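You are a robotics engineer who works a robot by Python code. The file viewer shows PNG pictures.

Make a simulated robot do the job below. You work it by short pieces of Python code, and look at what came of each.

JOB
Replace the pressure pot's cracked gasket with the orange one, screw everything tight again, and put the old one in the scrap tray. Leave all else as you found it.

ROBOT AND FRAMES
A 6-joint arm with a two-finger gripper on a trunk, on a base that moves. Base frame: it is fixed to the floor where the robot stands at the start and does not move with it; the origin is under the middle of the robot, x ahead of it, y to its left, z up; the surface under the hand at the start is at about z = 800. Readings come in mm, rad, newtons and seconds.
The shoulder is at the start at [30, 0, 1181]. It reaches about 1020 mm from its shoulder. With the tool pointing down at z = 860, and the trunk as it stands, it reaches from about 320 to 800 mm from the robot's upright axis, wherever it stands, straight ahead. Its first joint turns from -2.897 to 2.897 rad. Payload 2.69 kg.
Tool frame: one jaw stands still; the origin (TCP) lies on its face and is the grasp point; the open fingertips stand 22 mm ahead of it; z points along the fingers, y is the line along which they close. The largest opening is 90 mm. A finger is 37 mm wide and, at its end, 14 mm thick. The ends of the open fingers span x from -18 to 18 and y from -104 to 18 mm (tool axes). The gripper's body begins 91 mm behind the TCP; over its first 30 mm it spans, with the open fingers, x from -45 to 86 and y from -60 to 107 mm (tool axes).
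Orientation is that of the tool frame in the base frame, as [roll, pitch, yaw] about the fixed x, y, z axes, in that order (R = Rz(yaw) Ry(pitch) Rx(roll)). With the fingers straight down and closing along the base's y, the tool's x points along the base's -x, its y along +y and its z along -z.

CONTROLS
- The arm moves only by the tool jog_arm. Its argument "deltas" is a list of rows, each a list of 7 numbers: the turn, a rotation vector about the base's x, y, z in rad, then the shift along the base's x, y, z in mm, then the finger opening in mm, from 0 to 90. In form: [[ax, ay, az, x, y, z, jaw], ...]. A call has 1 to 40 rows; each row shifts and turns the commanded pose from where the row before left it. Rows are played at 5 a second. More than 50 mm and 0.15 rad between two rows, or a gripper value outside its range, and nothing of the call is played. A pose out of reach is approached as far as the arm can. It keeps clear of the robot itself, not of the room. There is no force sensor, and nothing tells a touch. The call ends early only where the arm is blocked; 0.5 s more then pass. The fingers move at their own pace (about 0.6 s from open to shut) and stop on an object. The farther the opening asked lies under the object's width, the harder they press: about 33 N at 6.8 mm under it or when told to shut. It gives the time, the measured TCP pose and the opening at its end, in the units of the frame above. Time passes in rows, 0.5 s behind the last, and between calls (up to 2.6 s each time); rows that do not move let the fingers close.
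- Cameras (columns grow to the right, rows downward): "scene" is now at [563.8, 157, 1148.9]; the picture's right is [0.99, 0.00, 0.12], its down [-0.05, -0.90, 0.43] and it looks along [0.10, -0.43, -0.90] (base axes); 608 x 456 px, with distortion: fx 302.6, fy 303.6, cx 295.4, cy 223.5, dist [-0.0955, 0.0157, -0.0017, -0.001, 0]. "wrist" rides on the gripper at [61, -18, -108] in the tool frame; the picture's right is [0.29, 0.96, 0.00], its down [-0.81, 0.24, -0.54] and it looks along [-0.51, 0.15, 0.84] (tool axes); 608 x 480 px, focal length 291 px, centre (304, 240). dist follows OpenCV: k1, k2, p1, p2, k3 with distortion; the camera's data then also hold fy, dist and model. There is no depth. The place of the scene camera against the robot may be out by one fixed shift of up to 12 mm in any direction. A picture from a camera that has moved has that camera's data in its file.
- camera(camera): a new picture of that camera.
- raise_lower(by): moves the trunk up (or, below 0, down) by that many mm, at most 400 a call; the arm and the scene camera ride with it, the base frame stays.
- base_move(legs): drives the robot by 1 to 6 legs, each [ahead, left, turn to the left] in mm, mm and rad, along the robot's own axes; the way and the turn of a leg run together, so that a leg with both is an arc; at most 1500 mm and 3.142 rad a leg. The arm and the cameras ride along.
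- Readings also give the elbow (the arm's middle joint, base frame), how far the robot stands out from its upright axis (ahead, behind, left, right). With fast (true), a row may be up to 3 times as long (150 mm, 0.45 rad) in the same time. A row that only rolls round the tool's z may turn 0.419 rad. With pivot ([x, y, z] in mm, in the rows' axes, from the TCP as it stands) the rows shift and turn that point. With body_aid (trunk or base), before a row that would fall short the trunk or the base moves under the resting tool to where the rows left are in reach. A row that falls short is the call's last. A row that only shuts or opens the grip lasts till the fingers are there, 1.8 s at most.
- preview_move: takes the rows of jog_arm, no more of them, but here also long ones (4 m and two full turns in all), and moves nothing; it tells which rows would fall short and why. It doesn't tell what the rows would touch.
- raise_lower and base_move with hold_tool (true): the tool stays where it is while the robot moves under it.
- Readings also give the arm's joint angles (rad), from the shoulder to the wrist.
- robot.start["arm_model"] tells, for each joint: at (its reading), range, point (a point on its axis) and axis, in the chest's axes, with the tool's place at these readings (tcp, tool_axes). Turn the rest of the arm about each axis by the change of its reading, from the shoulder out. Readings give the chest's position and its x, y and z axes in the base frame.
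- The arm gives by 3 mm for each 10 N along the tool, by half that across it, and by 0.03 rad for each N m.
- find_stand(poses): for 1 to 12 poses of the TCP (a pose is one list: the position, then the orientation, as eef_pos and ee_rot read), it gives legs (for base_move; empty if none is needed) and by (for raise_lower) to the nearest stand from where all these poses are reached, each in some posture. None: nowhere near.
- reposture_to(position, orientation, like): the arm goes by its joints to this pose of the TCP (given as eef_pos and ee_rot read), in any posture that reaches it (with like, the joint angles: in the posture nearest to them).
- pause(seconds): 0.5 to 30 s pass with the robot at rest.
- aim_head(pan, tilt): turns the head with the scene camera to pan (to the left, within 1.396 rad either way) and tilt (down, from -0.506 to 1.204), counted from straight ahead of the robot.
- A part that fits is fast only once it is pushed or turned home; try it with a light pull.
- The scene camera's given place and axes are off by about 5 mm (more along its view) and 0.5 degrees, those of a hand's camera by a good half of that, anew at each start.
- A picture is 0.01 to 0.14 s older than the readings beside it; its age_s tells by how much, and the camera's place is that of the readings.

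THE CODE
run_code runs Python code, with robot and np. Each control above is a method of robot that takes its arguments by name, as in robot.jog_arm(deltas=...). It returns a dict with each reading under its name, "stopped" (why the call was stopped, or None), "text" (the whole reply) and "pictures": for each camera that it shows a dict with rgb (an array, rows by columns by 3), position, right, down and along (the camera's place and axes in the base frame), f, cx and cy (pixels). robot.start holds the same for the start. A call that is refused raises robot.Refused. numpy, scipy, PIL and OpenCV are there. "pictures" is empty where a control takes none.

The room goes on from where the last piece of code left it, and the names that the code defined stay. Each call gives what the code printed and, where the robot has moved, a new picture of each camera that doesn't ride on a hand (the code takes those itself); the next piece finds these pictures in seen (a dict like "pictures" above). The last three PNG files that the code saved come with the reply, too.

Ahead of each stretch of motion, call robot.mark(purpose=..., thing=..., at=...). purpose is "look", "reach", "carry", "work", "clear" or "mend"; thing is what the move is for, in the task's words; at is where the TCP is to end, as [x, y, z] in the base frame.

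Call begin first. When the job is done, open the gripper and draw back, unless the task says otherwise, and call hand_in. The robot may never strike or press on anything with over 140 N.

Request:
begin()

```text
The code runs in /workdir/runs/start0.
clock: 0.0
eef_pos: [551.7, 90.0, 1090.4]
ee_rot: [-3.141, -0.002, 3.14]
finger_gap: 89.9
joint angles: [-0.171, 0.435, 0.0, 1.803, 0.0, 0.901, 0.171]
elbow: [234.0, 36.6, 1533.4]
trunk travel left (down, up): [-250.0, 290.0]
robot x, y, heading: [2.3, -2.5, -0.003]
stands out: [607.0, 270.0, 270.0, 270.0]
chest position: [2.9, 0.2, 1180.6]
chest axes: [[1.0, 0.0, -0.0029], [0.0, 1.0, -0.0004], [0.0029, 0.0004, 1.0]]
head pan, tilt: [-0.117, 0.443]
at 0 s; pictures: scene
```

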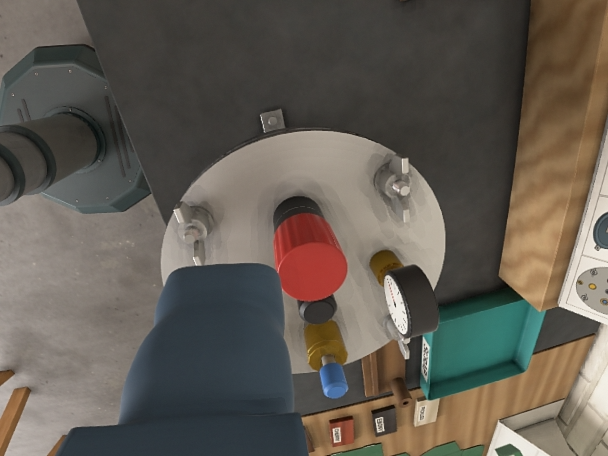

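```python
import json
def show(d, depth=0):
    for k,v in d.items():
        if isinstance(v, dict):
            print(' '*depth+k+':'); show(v, depth+2)
        elif isinstance(v, np.ndarray) and v.size>50:
            print(' '*depth+k, v.shape)
        else:
            print(' '*depth+k, v)
show(robot.start)
print([m for m in dir(robot) if not m.startswith('_')])
from PIL import Image
r=robot.camera(camera='wrist'); show(r)
Image.fromarray(r['pictures']['wrist']['rgb']).resize((1216,960),Image.LANCZOS).save('w0.png')
r2=robot.camera(camera='scene'); show(r2)
Image.fromarray(r2['pictures']['scene']['rgb']).resize((1216,912),Image.LANCZOS).save('s0.png')
```

```text
stopped None
text clock: 0.0
eef_pos: [551.7, 90.0, 1090.4]
ee_rot: [-3.141, -0.002, 3.14]
finger_gap: 89.9
joint angles: [-0.171, 0.435, 0.0, 1.803, 0.0, 0.901, 0.171]
elbow: [234.0, 36.6, 1533.4]
trunk travel left (down, up): [-250.0, 290.0]
robot x, y, heading: [2.3, -2.5, -0.003]
stands out: [607.0, 270.0, 270.0, 270.0]
chest position: [2.9, 0.2, 1180.6]
chest axes: [[1.0, 0.0, -0.0029], [0.0, 1.0, -0.0004], [0.0029, 0.0004, 1.0]]
head pan, tilt: [-0.117, 0.443]
clock 0.0
eef_pos [551.7, 90.0, 1090.4]
ee_rot [-3.141, -0.002, 3.14]
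finger_gap 89.9
joint angles [-0.171, 0.435, 0.0, 1.803, 0.0, 0.901, 0.171]
elbow [234.0, 36.6, 1533.4]
trunk travel left (down, up) [-250.0, 290.0]
robot x, y, heading [2.3, -2.5, -0.003]
stands out [607.0, 270.0, 270.0, 270.0]
chest position [2.9, 0.2, 1180.6]
chest axes [[1.0, 0.0, -0.0029], [0.0, 1.0, -0.0004], [0.0029, 0.0004, 1.0]]
head pan, tilt [-0.117, 0.443]
pictures:
  scene:
    position [ 563.8  157.  1148.9]
    right [9.933e-01 2.000e-04 1.154e-01]
    down [-0.0493 -0.9033  0.4261]
    along [ 0.1043 -0.429  -0.8973]
    f 302.6
    cx 295.4
    cy 223.5
    fy 303.6
    dist [-0.0955  0.0157 -0.0017 -0.001   0.    ]
    model radial
    age_s 0.02
    rgb (456, 608, 3)
  wrist:
    position [ 490.6   71.1 1198.7]
    right [-0.2888  0.9574  0.0019]
    down [0.8095 0.2431 0.5345]
    along [ 0.5112  0.1559 -0.8453]
    f 291.1
    cx 304.0
    cy 240.0
    age_s 0.019
    rgb (480, 608, 3)
arm_model:
  at [-0.17052, 0.43546, 0.0, 1.80345, -0.00052, 0.90076, 0.17087]
  range [[-2.86234, 2.86234], [-1.46608, 2.05949], [0.0, 0.0], [0.03491, 2.56563], [-2.86234, 2.86234], [-2.00713, 2.00713], [-3.00197, 3.00197]]
  point [[27.0, -0.4, -172.4], [26.5, -0.5, 0.8], [76.8, 8.2, 111.2], [229.4, 34.5, 352.4], [346.4, 54.6, 309.6], [543.8, 88.6, 152.5], [544.2, 88.7, 82.5]]
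  axis [[0.0029, 0.0004, -1.0], [-0.1698, 0.9855, -0.0001], [0.0, 0.0, 0.0], [-0.1698, 0.9855, -0.0001], [0.7754, 0.1335, -0.6171], [-0.1701, 0.9854, -0.0005], [0.0049, 0.0003, -1.0]]
  slides [False, False, False, False, False, False, False]
  tcp [545.0, 88.7, -85.5]
  tool_axes [[-1.0, -0.0001, -0.0049], [-0.0001, 1.0, 0.0003], [0.0049, 0.0003, -1.0]]
['Refused', 'start']
stopped None
text taken
taken 
pictures:
  wrist:
    position [ 490.6   71.1 1198.7]
    right [-0.2888  0.9574  0.0019]
    down [0.8095 0.2431 0.5345]
    along [ 0.5112  0.1559 -0.8453]
    f 291.1
    cx 304.0
    cy 240.0
    age_s 0.019
    rgb (480, 608, 3)
stopped None
text taken
taken 
pictures:
  scene:
    position [ 563.8  157.  1148.9]
    right [9.933e-01 2.000e-04 1.154e-01]
    down [-0.0493 -0.9033  0.4261]
    along [ 0.1043 -0.429  -0.8973]
    f 302.6
    cx 295.4
    cy 223.5
    fy 303.6
    dist [-0.0955  0.0157 -0.0017 -0.001   0.    ]
    model radial
    age_s 0.02
    rgb (456, 608, 3)
at 0 s; pictures: w0.png, s0.png
```

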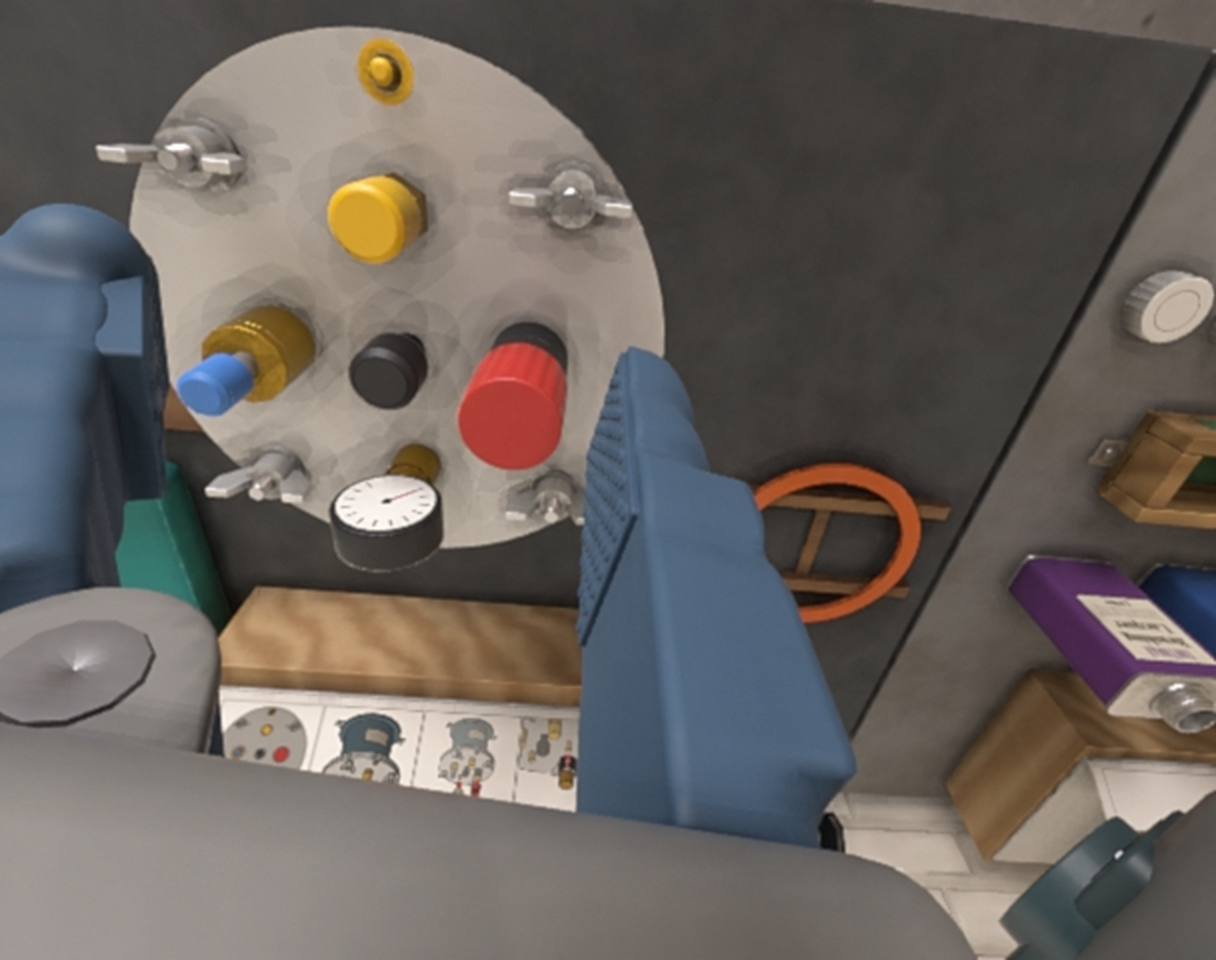

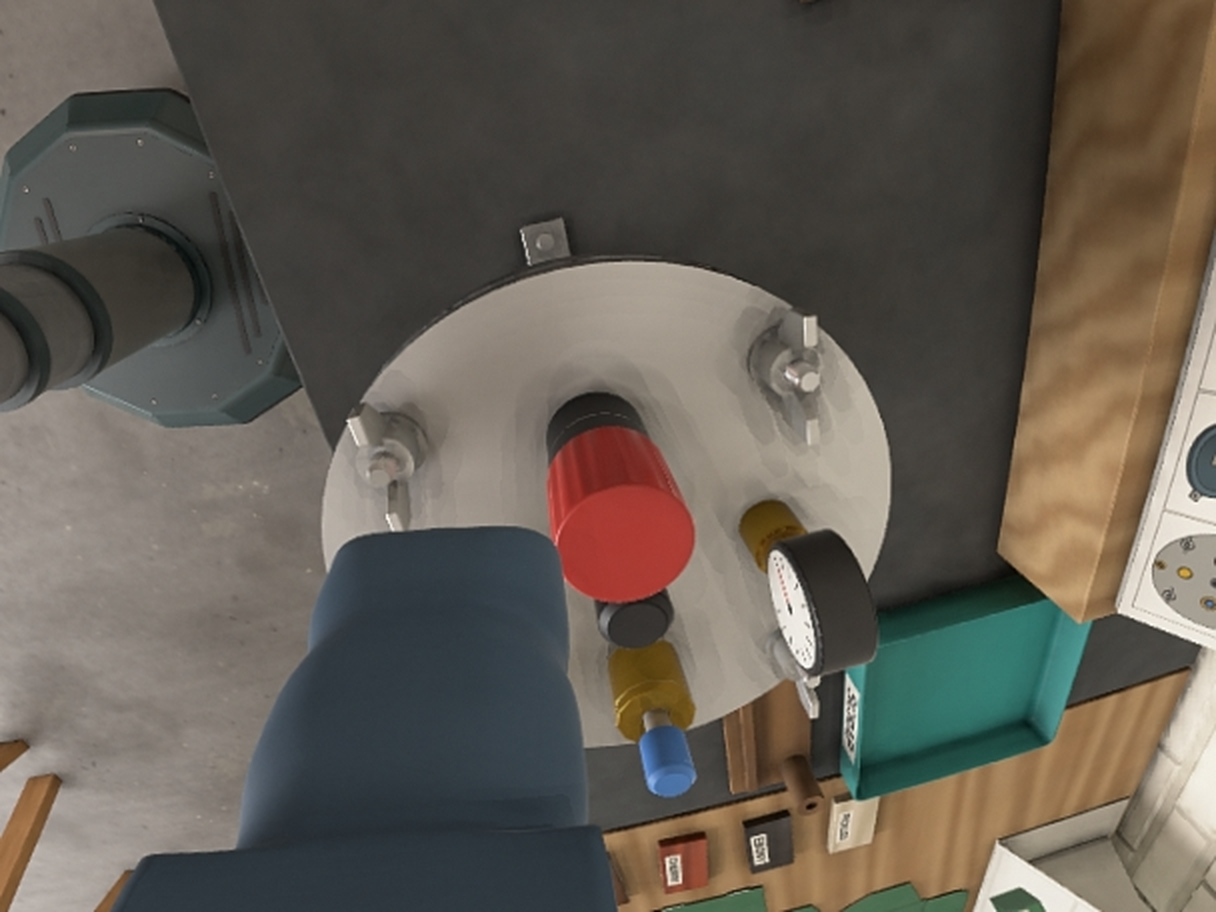

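```python
def brief(r):
    print(r['text'])
def save(p,name,s=2):
    im=Image.fromarray(p['rgb']); im.resize((im.width*s,im.height*s),Image.LANCZOS).save(name)
PICS={}
PICS['w0']=r['pictures']['wrist']; PICS['s0']=r2['pictures']['scene']
robot.mark(purpose='look', thing='instruction poster behind the pressure pot', at=[551.7,90,1090.4])
r=robot.aim_head(pan=-0.9, tilt=0.443); brief(r)
show(r['pictures'])
```

```text
clock: 1.5
eef_pos: [551.9, 90.5, 1090.2]
ee_rot: [-3.139, -0.002, 3.14]
finger_gap: 89.9
joint angles: [-0.171, 0.436, 0.0, 1.801, 0.0, 0.902, 0.171]
elbow: [234.7, 35.3, 1533.6]
trunk travel left (down, up): [-250.0, 290.0]
robot x, y, heading: [2.3, -2.5, -0.003]
stands out: [648.0, 270.0, 270.0, 270.0]
chest position: [2.9, 0.2, 1180.6]
chest axes: [[1.0, 0.0, -0.0029], [0.0, 1.0, -0.0004], [0.0029, 0.0004, 1.0]]
head pan, tilt: [-0.901, 0.443]
at 2 s; pictures: scene
```

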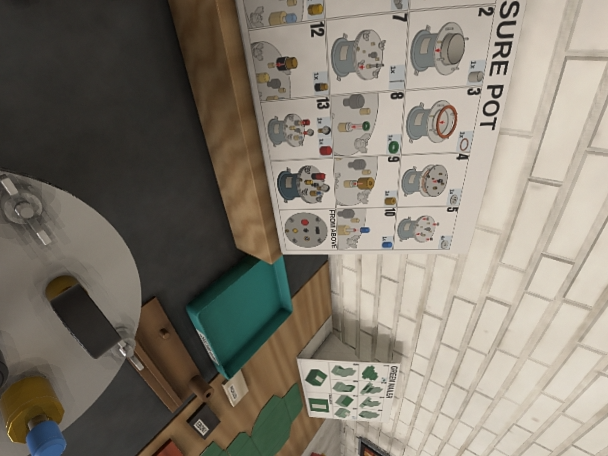

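```python
show(seen)
PICS['s1']=seen['scene']
im=Image.fromarray(seen['scene']['rgb']).crop((225,0,525,270)).rotate(90,expand=True)
im.resize((im.width*5,im.height*5),Image.LANCZOS).save('p1.png')
```

```text
scene:
  position [ 634.9  157.5 1187.9]
  right [0.6232 0.0008 0.782 ]
  down [-0.335  -0.9033  0.2679]
  along [ 0.7067 -0.429  -0.5627]
  f 302.6
  cx 295.4
  cy 223.5
  fy 303.6
  dist [-0.0955  0.0157 -0.0017 -0.001   0.    ]
  model radial
  age_s 0.045
  rgb (456, 608, 3)
at 2 s; pictures: p1.png
```

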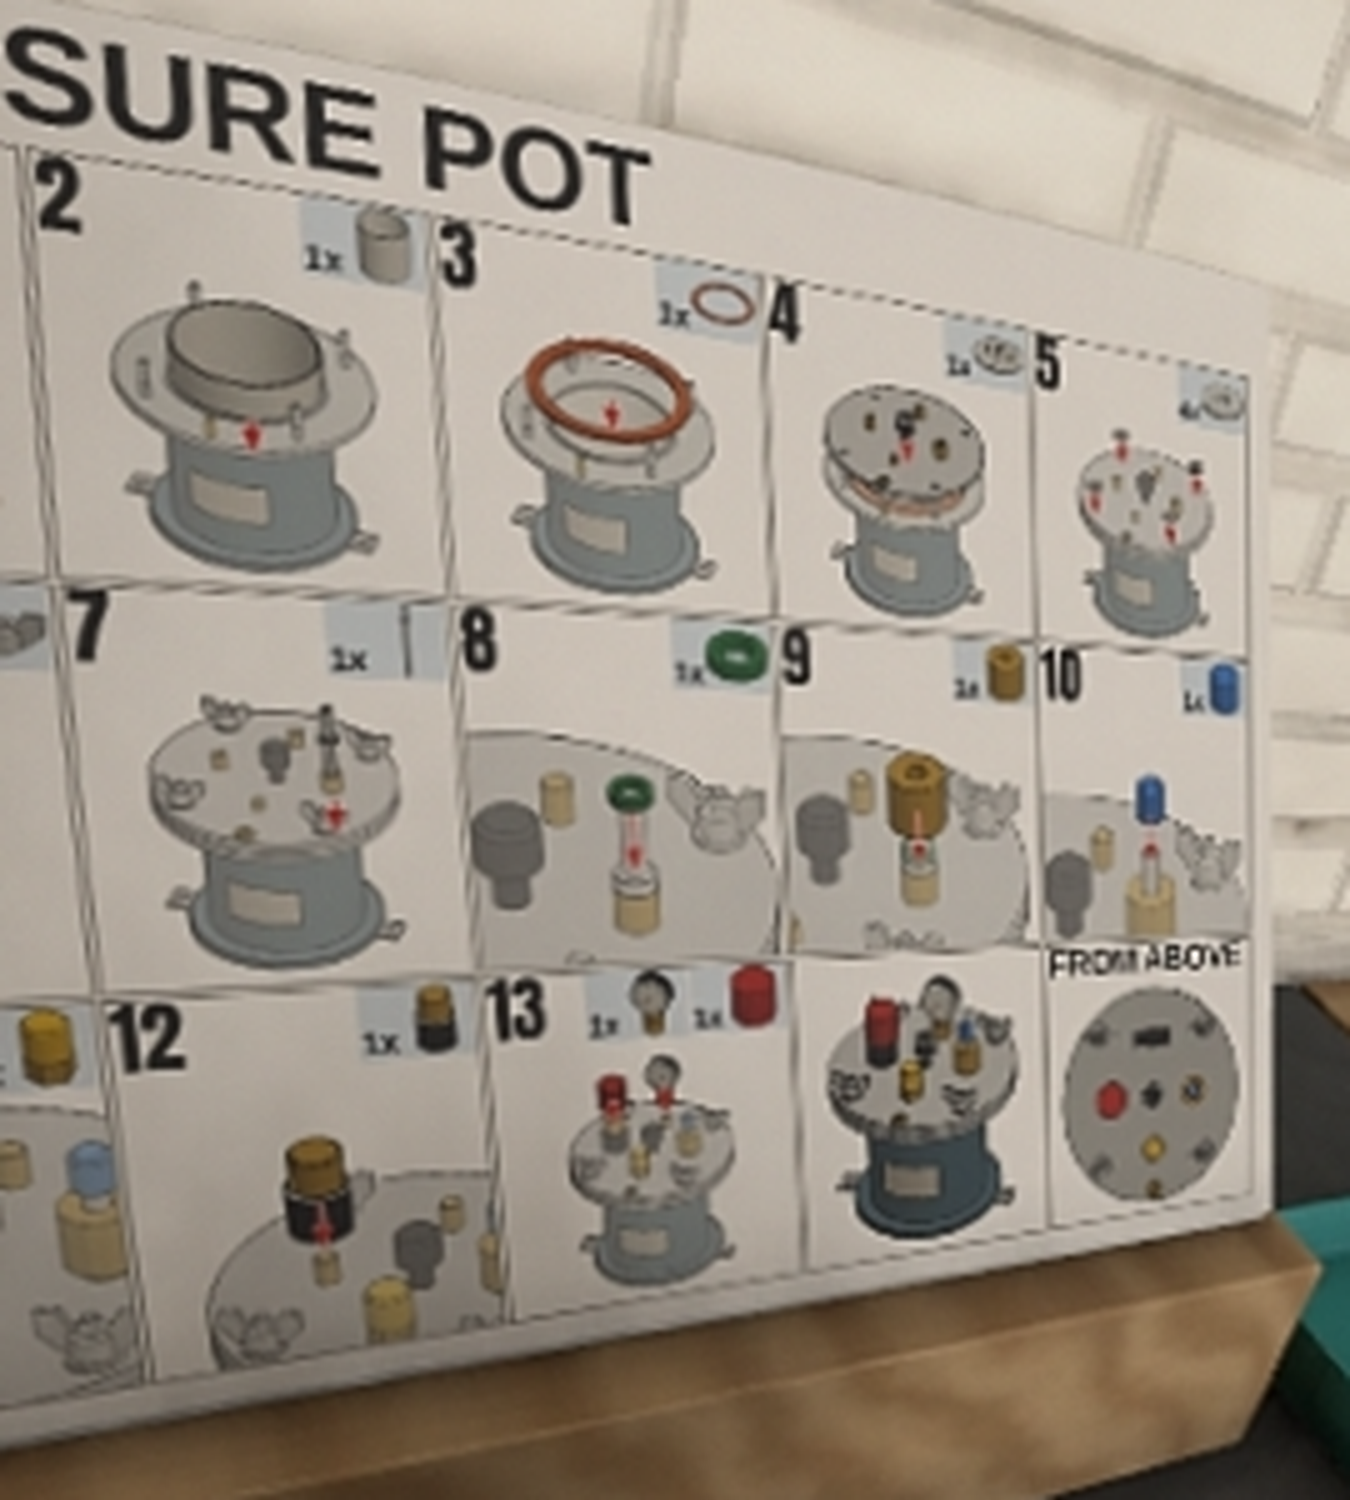

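```python
r=robot.aim_head(pan=-1.0, tilt=-0.05); brief(r)
p=robot.camera(camera='scene')['pictures']['scene']; PICS['s2']=p; show(p)
im=Image.fromarray(p['rgb']).rotate(90,expand=True); im.resize((im.width*3,im.height*3),Image.LANCZOS).save('p2.png')
robot.mark(purpose='look', thing='orange gasket', at=[551.7,90,1090.4])
r=robot.aim_head(pan=-0.2, tilt=-0.45); brief(r)
p=robot.camera(camera='scene')['pictures']['scene']; PICS['s3']=p; show(p)
save(p,'s3.png')
```

```text
clock: 2.9
eef_pos: [551.9, 90.5, 1090.2]
ee_rot: [-3.139, -0.002, 3.14]
finger_gap: 89.9
joint angles: [-0.171, 0.436, 0.0, 1.801, -0.002, 0.902, 0.171]
elbow: [234.7, 35.3, 1533.6]
trunk travel left (down, up): [-250.0, 290.0]
robot x, y, heading: [2.3, -2.5, -0.003]
stands out: [646.0, 270.0, 270.0, 270.0]
chest position: [2.9, 0.2, 1180.6]
chest axes: [[1.0, 0.0, -0.0029], [0.0, 1.0, -0.0004], [0.0029, 0.0004, 1.0]]
head pan, tilt: [-1.0, -0.051]
position [ 639.4  210.5 1197.5]
right [0.5425 0.0009 0.84  ]
down [ 0.0423 -0.9988 -0.0262]
along [ 0.839   0.0498 -0.5419]
f 302.6
cx 295.4
cy 223.5
fy 303.6
dist [-0.0955  0.0157 -0.0017 -0.001   0.    ]
model radial
age_s 0.046
rgb (456, 608, 3)
clock: 4.4
eef_pos: [551.9, 90.5, 1090.2]
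ee_rot: [-3.139, -0.002, 3.14]
finger_gap: 89.9
joint angles: [-0.171, 0.436, 0.0, 1.801, 0.0, 0.902, 0.171]
elbow: [234.7, 35.3, 1533.6]
trunk travel left (down, up): [-250.0, 290.0]
robot x, y, heading: [2.3, -2.5, -0.003]
stands out: [610.0, 270.0, 270.0, 270.0]
chest position: [2.9, 0.2, 1180.6]
chest axes: [[1.0, 0.0, -0.0029], [0.0, 1.0, -0.0004], [0.0029, 0.0004, 1.0]]
head pan, tilt: [-0.202, -0.449]
position [ 568.7  248.5 1171.4]
right [9.80e-01 3.00e-04 1.99e-01]
down [ 0.0865 -0.9013 -0.4245]
along [ 0.1792  0.4332 -0.8833]
f 302.6
cx 295.4
cy 223.5
fy 303.6
dist [-0.0955  0.0157 -0.0017 -0.001   0.    ]
model radial
age_s 0.047
rgb (456, 608, 3)
at 4 s; pictures: scene, p2.png, s3.png
```

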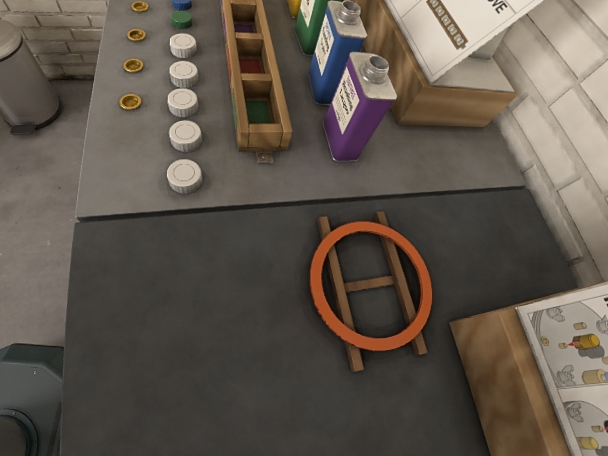

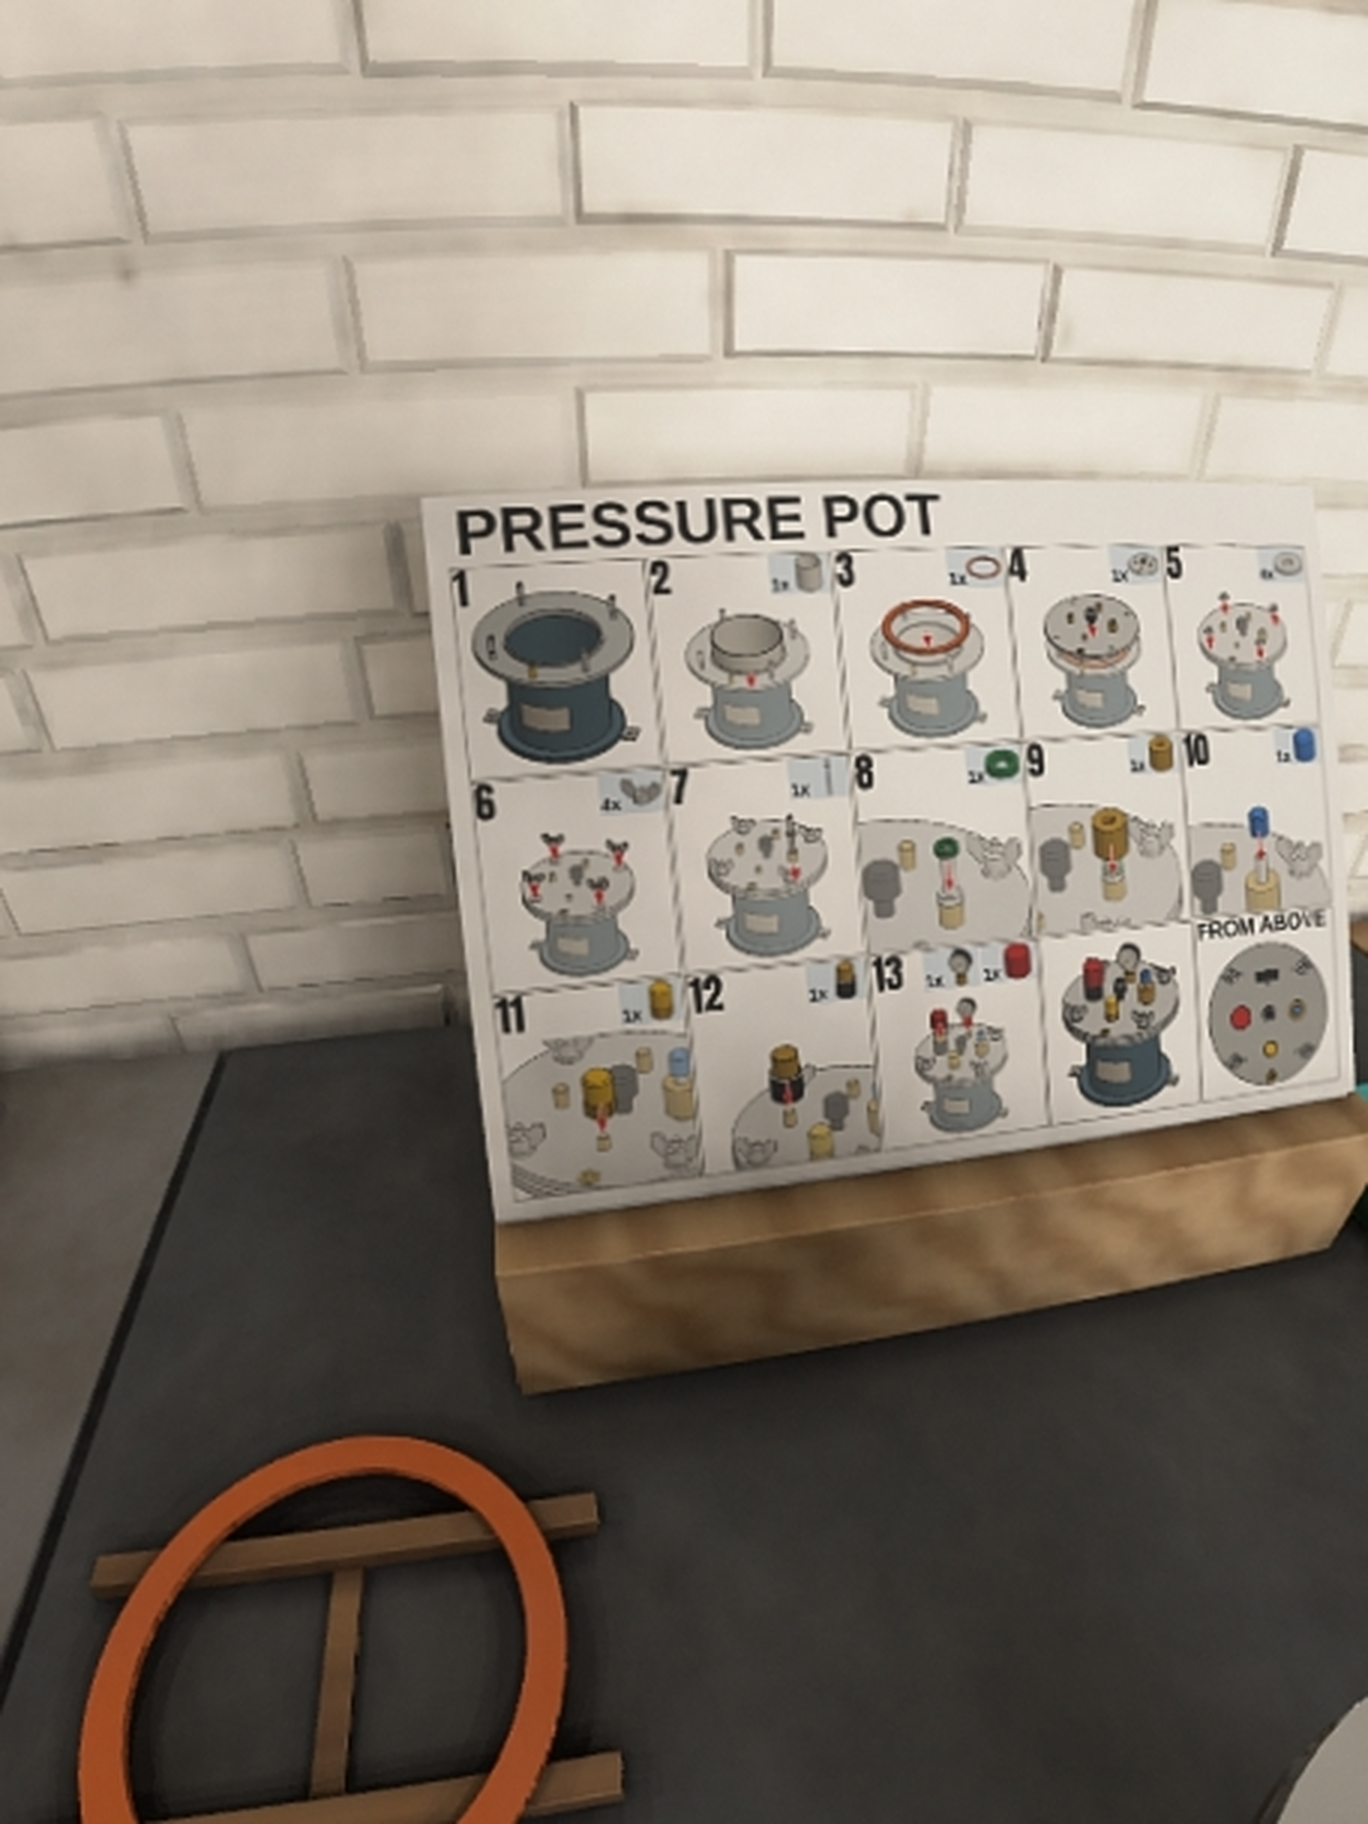

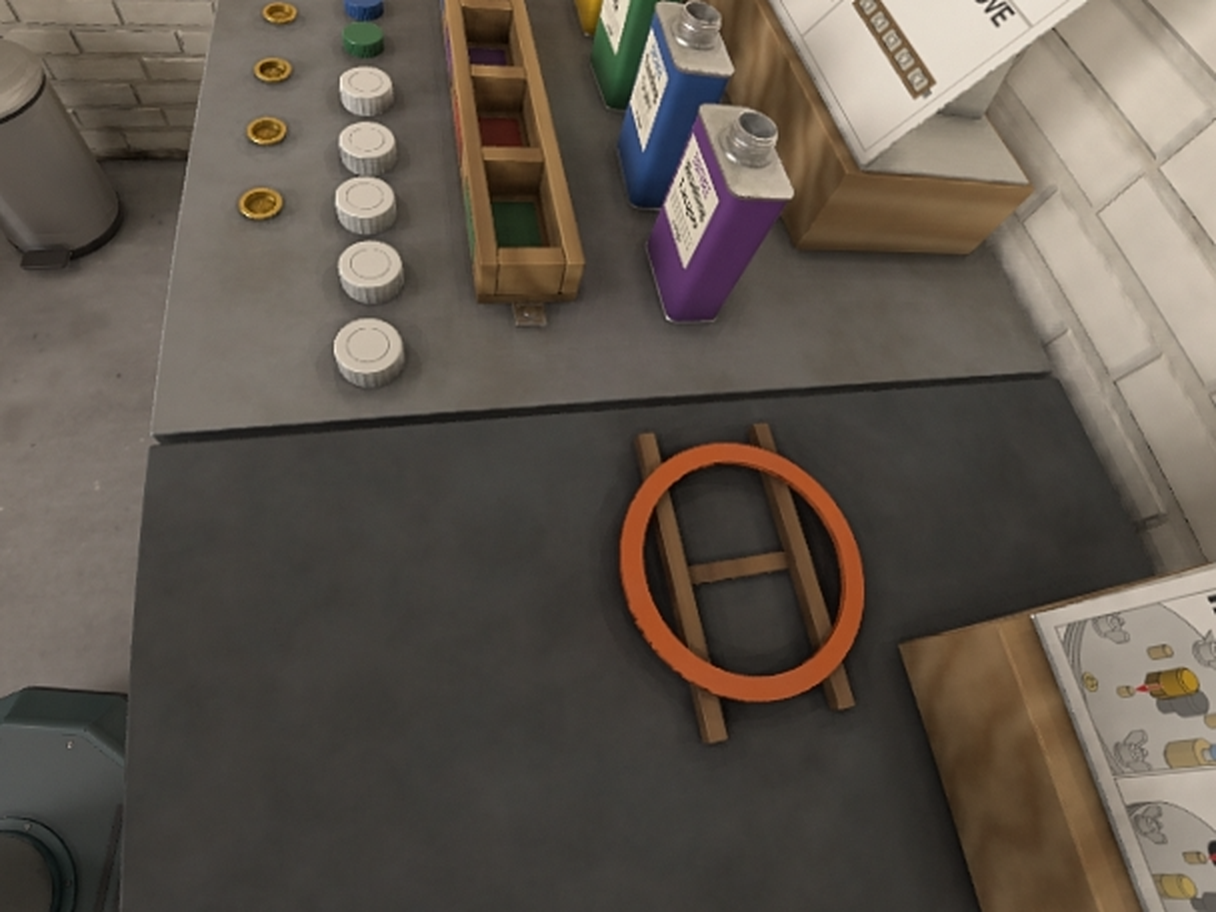

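```python
import cv2
from scipy.spatial.transform import Rotation as Rot
from scipy.optimize import least_squares
np.set_printoptions(precision=2, suppress=True, linewidth=160)
def KD(p):
    K=np.array([[p['f'],0,p['cx']],[0,p.get('fy',p['f']),p['cy']],[0,0,1.]])
    D=np.array(p.get('dist',[0,0,0,0,0]),float)
    return K,D
def RC(p): return np.array([p['right'],p['down'],p['along']],float)
def ray(p,uv):
    K,D=KD(p)
    x=cv2.undistortPointsIter(np.array(uv,float).reshape(-1,1,2),K,D,None,None,(3,50,1e-9)).reshape(-1,2)
    d=np.c_[x,np.ones(len(x))]@RC(p); d/=np.linalg.norm(d,axis=1)[:,None]
    return np.array(p['position'],float), (d[0] if np.ndim(uv)==1 else d)
def onz(p,uv,z):
    o,d=ray(p,uv)
    if d.ndim==1: return o+d*(z-o[2])/d[2]
    return o+d*((z-o[2])/d[:,2])[:,None]
def proj(p,X):
    K,D=KD(p); X=np.array(X,float); one=X.ndim==1
    Xc=(X.reshape(-1,3)-np.array(p['position']))@RC(p).T
    uv,_=cv2.projectPoints(Xc,np.zeros(3),np.zeros(3),K,D); uv=uv.reshape(-1,2)
    return uv[0] if one else uv
def tri(*obs):
    A=np.zeros((3,3));b=np.zeros(3);rs=[]
    for p,uv in obs:
        o,d=ray(p,uv);M=np.eye(3)-np.outer(d,d);A+=M;b+=M@o;rs.append((o,M))
    X=np.linalg.solve(A,b)
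    return X,[round(float(np.linalg.norm(M@(X-o))),1) for o,M in rs]
from PIL import ImageDraw
def crop(p,box,name,s=6,grid=10,marks=None,gain=1.0,gamma=1.0):
    a=p['rgb']
    if gain!=1.0 or gamma!=1.0: a=np.clip(255*(a/255.*gain)**gamma,0,255).astype(np.uint8)
    x0,y0,x1,y1=[int(v) for v in box]
    im=Image.fromarray(a).crop((x0,y0,x1,y1)).resize(((x1-x0)*s,(y1-y0)*s),Image.BICUBIC)
    d=ImageDraw.Draw(im)
    if grid:
        for x in range((x0//grid+1)*grid,x1,grid):
            X=(x-x0+.5)*s; d.line([(X,0),(X,8)],fill=(0,255,0)); d.text((X+2,8),str(x),fill=(0,255,0))
        for y in range((y0//grid+1)*grid,y1,grid):
            Y=(y-y0+.5)*s; d.line([(0,Y),(8,Y)],fill=(0,255,0)); d.text((10,Y-5),str(y),fill=(0,255,0))
        for x in range((x0//grid+1)*grid,x1,grid):
            for y in range((y0//grid+1)*grid,y1,grid):
                X=(x-x0+.5)*s;Y=(y-y0+.5)*s; d.point([(X,Y),(X+1,Y),(X,Y+1),(X-1,Y),(X,Y-1)],fill=(0,255,0))
    if marks is not None:
        for u,v in np.array(marks).reshape(-1,2):
            X=(u-x0+.5)*s;Y=(v-y0+.5)*s; d.ellipse([X-1.5,Y-1.5,X+1.5,Y+1.5],fill=(255,0,255))
    if name: im.save(name)
    return im
crop(PICS['w0'],(30,0,350,300),'a.png',s=4,grid=20)
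crop(PICS['s0'],(150,100,460,410),'b.png',s=4,grid=20)
crop(PICS['s1'],(0,160,310,456),'c.png',s=4,grid=20)
```

```text
at 4 s; pictures: a.png, b.png, c.png
```

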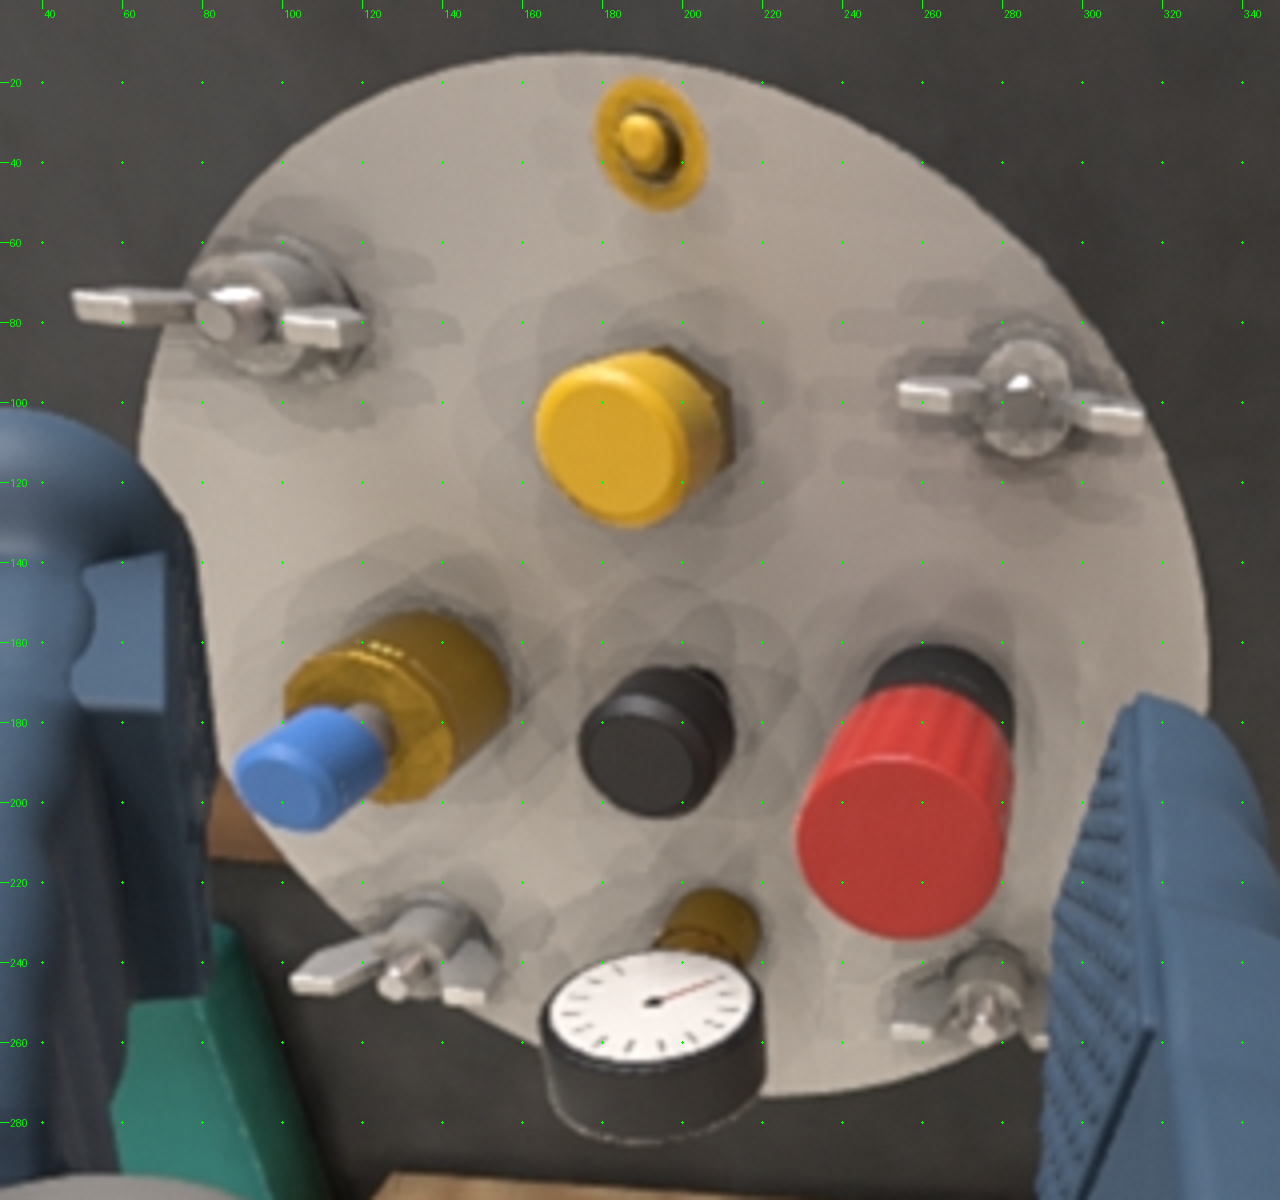

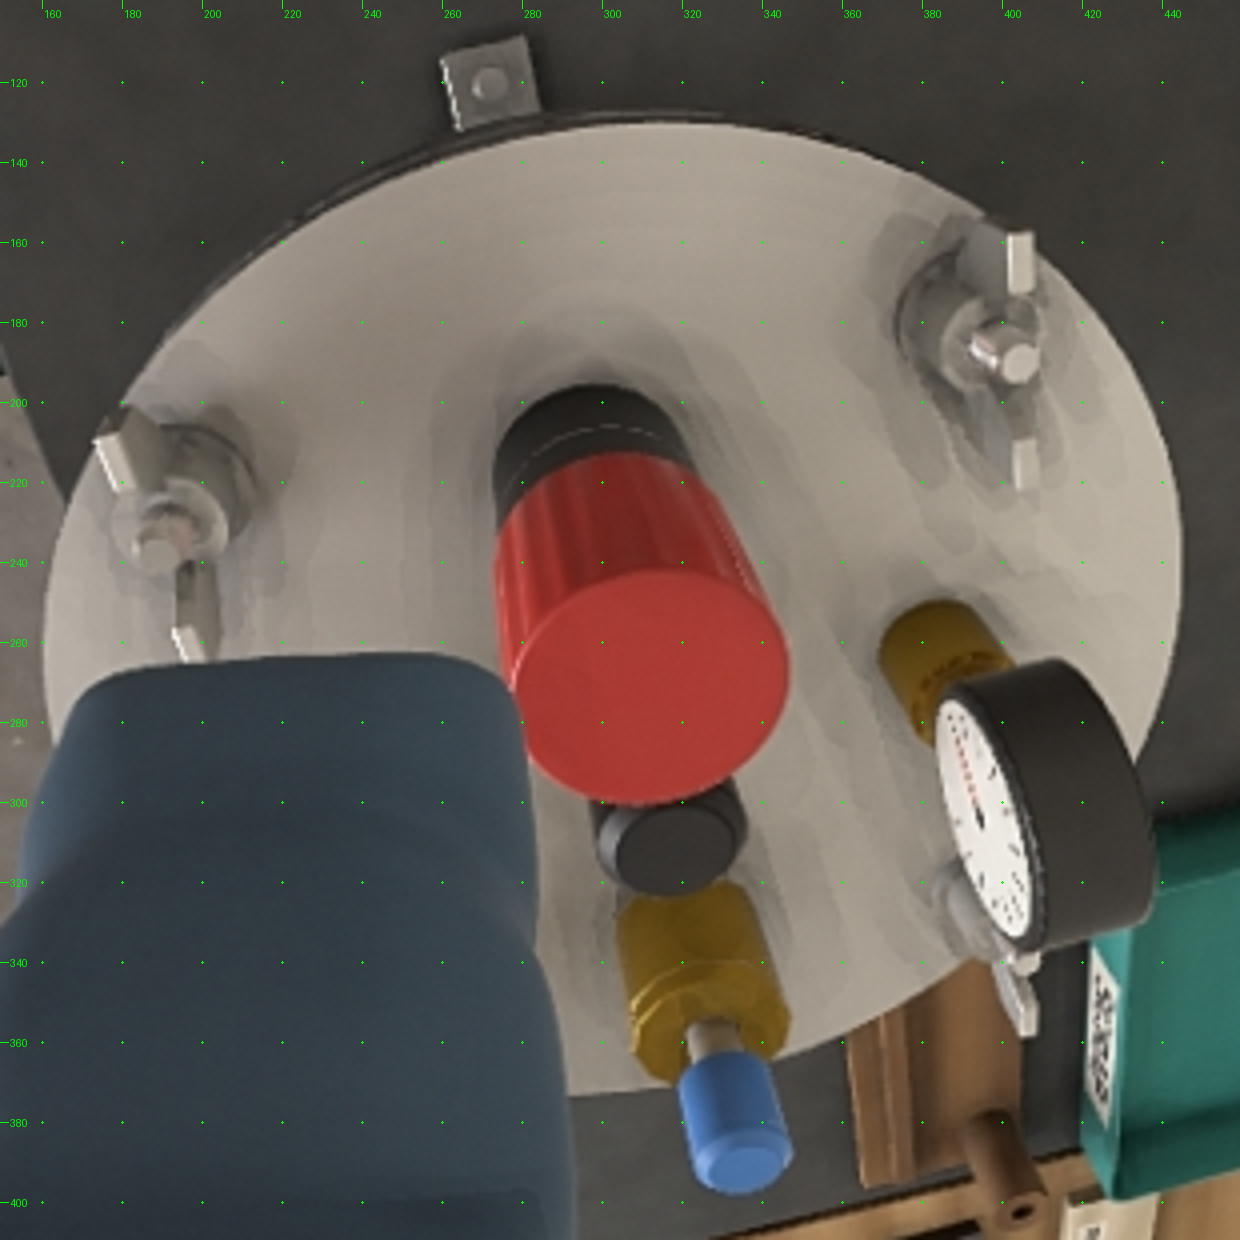

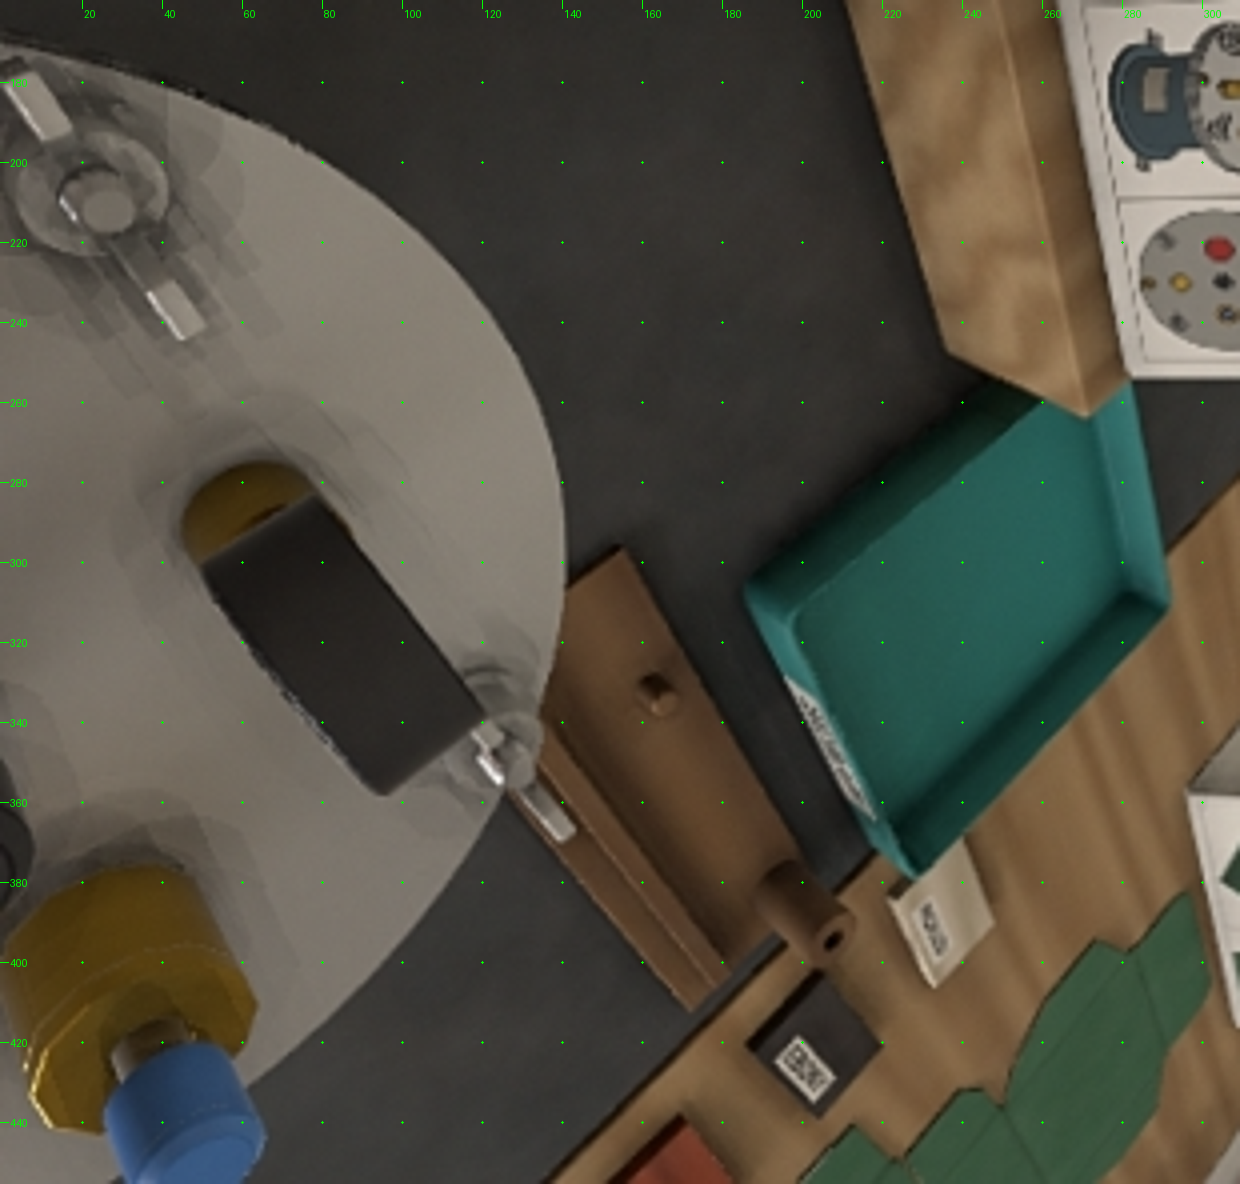

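```python
w0,s0,s1,s2,s3=[PICS[k] for k in ['w0','s0','s1','s2','s3']]
print('stud NL',tri((w0,(284.3,100)),(s0,(189,237.3))))
print('stud FL',tri((w0,(275,257)),(s0,(404.3,190)),(s1,(26,212))))
print('stud FR',tri((w0,(128,246.5)),(s0,(405.5,339))))
print('knob',tri((w0,(189,192.5)),(s0,(318.5,312.5))))
print('red',tri((w0,(254.5,212)),(s0,(312,271))))
print('blue',tri((w0,(99.5,198)),(s0,(334.5,391))))
print('gauge hub',tri((w0,(192.7,250)),(s0,(394.5,304))))
print('socket',tri((s1,(207.5,394.5)),(s0,(405,402.5))))
print('tray corner',tri((s1,(228,379)),(s0,(428.5,399))))
# lid circle
pts_w=[(170,12.5),(200,14.5),(240,29),(280,55.5),(300,76),(320,113),(331,160),(100,40),(80,64),(65,105),(230,273.5),(120,232),(100,214)]
pts_s=[(310,130),(340,132),(380,145),(420,176),(440,213),(445,240),(440,270),(240,149),(200,180),(180,203),(161,255),(300,373.5),(360,358),(390,341)]
pts_s1=[(40,180),(80,198),(100,212),(120,233),(139,275),(141,300),(120,366),(80,417)]
def f(x):
    out=[]
    for p,pts in ((w0,pts_w),(s0,pts_s),(s1,pts_s1)):
        X=onz(p,pts,x[2]); out+=list(np.hypot(X[:,0]-x[0],X[:,1]-x[1])-x[3])
    return np.array(out)
o=least_squares(f,[570,20,950,110]); print(o.x,o.fun)
```

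```text
stud NL (array([517.79,  67.02, 975.76]), [1.8, 1.8])
stud FL (array([655.56,  92.45, 970.99]), [0.7, 1.2, 0.7])
stud FR (array([679.17, -40.72, 975.37]), [0.2, 0.2])
knob (array([598.55,  13.73, 992.87]), [0.8, 0.8])
red (array([ 588.34,   65.06, 1016.46]), [0.3, 0.3])
blue (array([ 606.8 ,  -36.36, 1018.5 ]), [0.3, 0.3])
gauge hub (array([647.98,  22.19, 999.34]), [0.8, 0.8])
socket (array([ 824.19, -410.29,  810.02]), [1.5, 1.5])
tray corner (array([ 883.38, -427.04,  801.69]), [0.5, 0.5])
[600.79  13.05 949.94 114.24] [-0.66 -0.43 -1.03 -0.67 -0.24 -1.71 -2.35 -1.32 -1.32 -0.6  -2.36 -2.69 -0.34  0.92  0.42 -0.51 -1.1  -1.12 -0.18 -0.96  1.1   0.57  1.81  3.38  2.05  0.2
  0.62  0.51  1.06  1.34  1.38  0.99  0.7   0.19  2.36]
at 4 s; pictures: none, as the robot has not moved
```

```python
p=robot.camera(camera='wrist')['pictures']['wrist']; PICS['w1']=p; save(p,'a.png')
print('rest corner', tri((s3,(421,355)),(s2,(498,40))))
for nm,pp,uv in [('edge',s3,(75,223)),('edge',s3,(61,440)),('edge',s0,(77,0)),('edge',s0,(165,221)),('edgeW',w0,(437,1)),('edgeW',w0,(603,24)),('far left corner',s3,(527,187)),
   ('holder',s1,(155,296)),('holder',s1,(172,412)),('peg',s1,(163,333)),('socketbase',s1,(196,382)),('tray',s1,(186,309)),('tray',s1,(228,379)),('tray',s1,(291,310)),('stand',s1,(236,247)),('stand',s3,(450,323)),('foot',s0,(272,120.5))]:
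    print(nm,onz(pp,uv,800),onz(pp,uv,780))
crop(s3,(290,195,450,385),'b.png',s=6,grid=10)
crop(s2,(0,0,200,230),'c.png',s=5,grid=10)
```

```text
rest corner (array([ 583.62,  218.14, 1184.63]), [36.1, 36.1])
edge [363.92 404.04 800.  ] [352.89 412.42 780.  ]
edge [409.72 172.32 800.  ] [401.16 168.22 780.  ]
edge [395.22 235.85 800.  ] [385.55 240.37 780.  ]
edge [442.59   2.29 800.  ] [435.64  -6.58 780.  ]
edgeW [401.94 193.43 800.  ] [397.49 199.57 780.  ]
edgeW [366.45 379.43 800.  ] [360.23 394.89 780.  ]
far left corner [1105.99  553.05  800.  ] [1134.92  569.45  780.  ]
holder [ 781.15 -133.17  800.  ] [ 788.7  -148.15  780.  ]
holder [ 751.83 -391.42  800.  ] [ 757.86 -419.72  780.  ]
peg [ 777.81 -206.86  800.  ] [ 785.18 -225.64  780.  ]
socketbase [ 812.01 -364.43  800.  ] [ 821.14 -391.34  780.  ]
tray [ 825.54 -187.96  800.  ] [ 835.37 -205.77  780.  ]
tray [ 884.44 -428.69  800.  ] [ 897.3  -458.91  780.  ]
tray [1104.12 -380.01  800.  ] [1128.32 -407.72  780.  ]
stand [ 945.81 -120.86  800.  ] [ 961.84 -135.22  780.  ]
stand [862.42 299.12 800.  ] [878.23 301.85 780.  ]
foot [578.29 117.35 800.  ] [579.12 115.08 780.  ]
at 4 s; pictures: a.png, b.png, c.png
```

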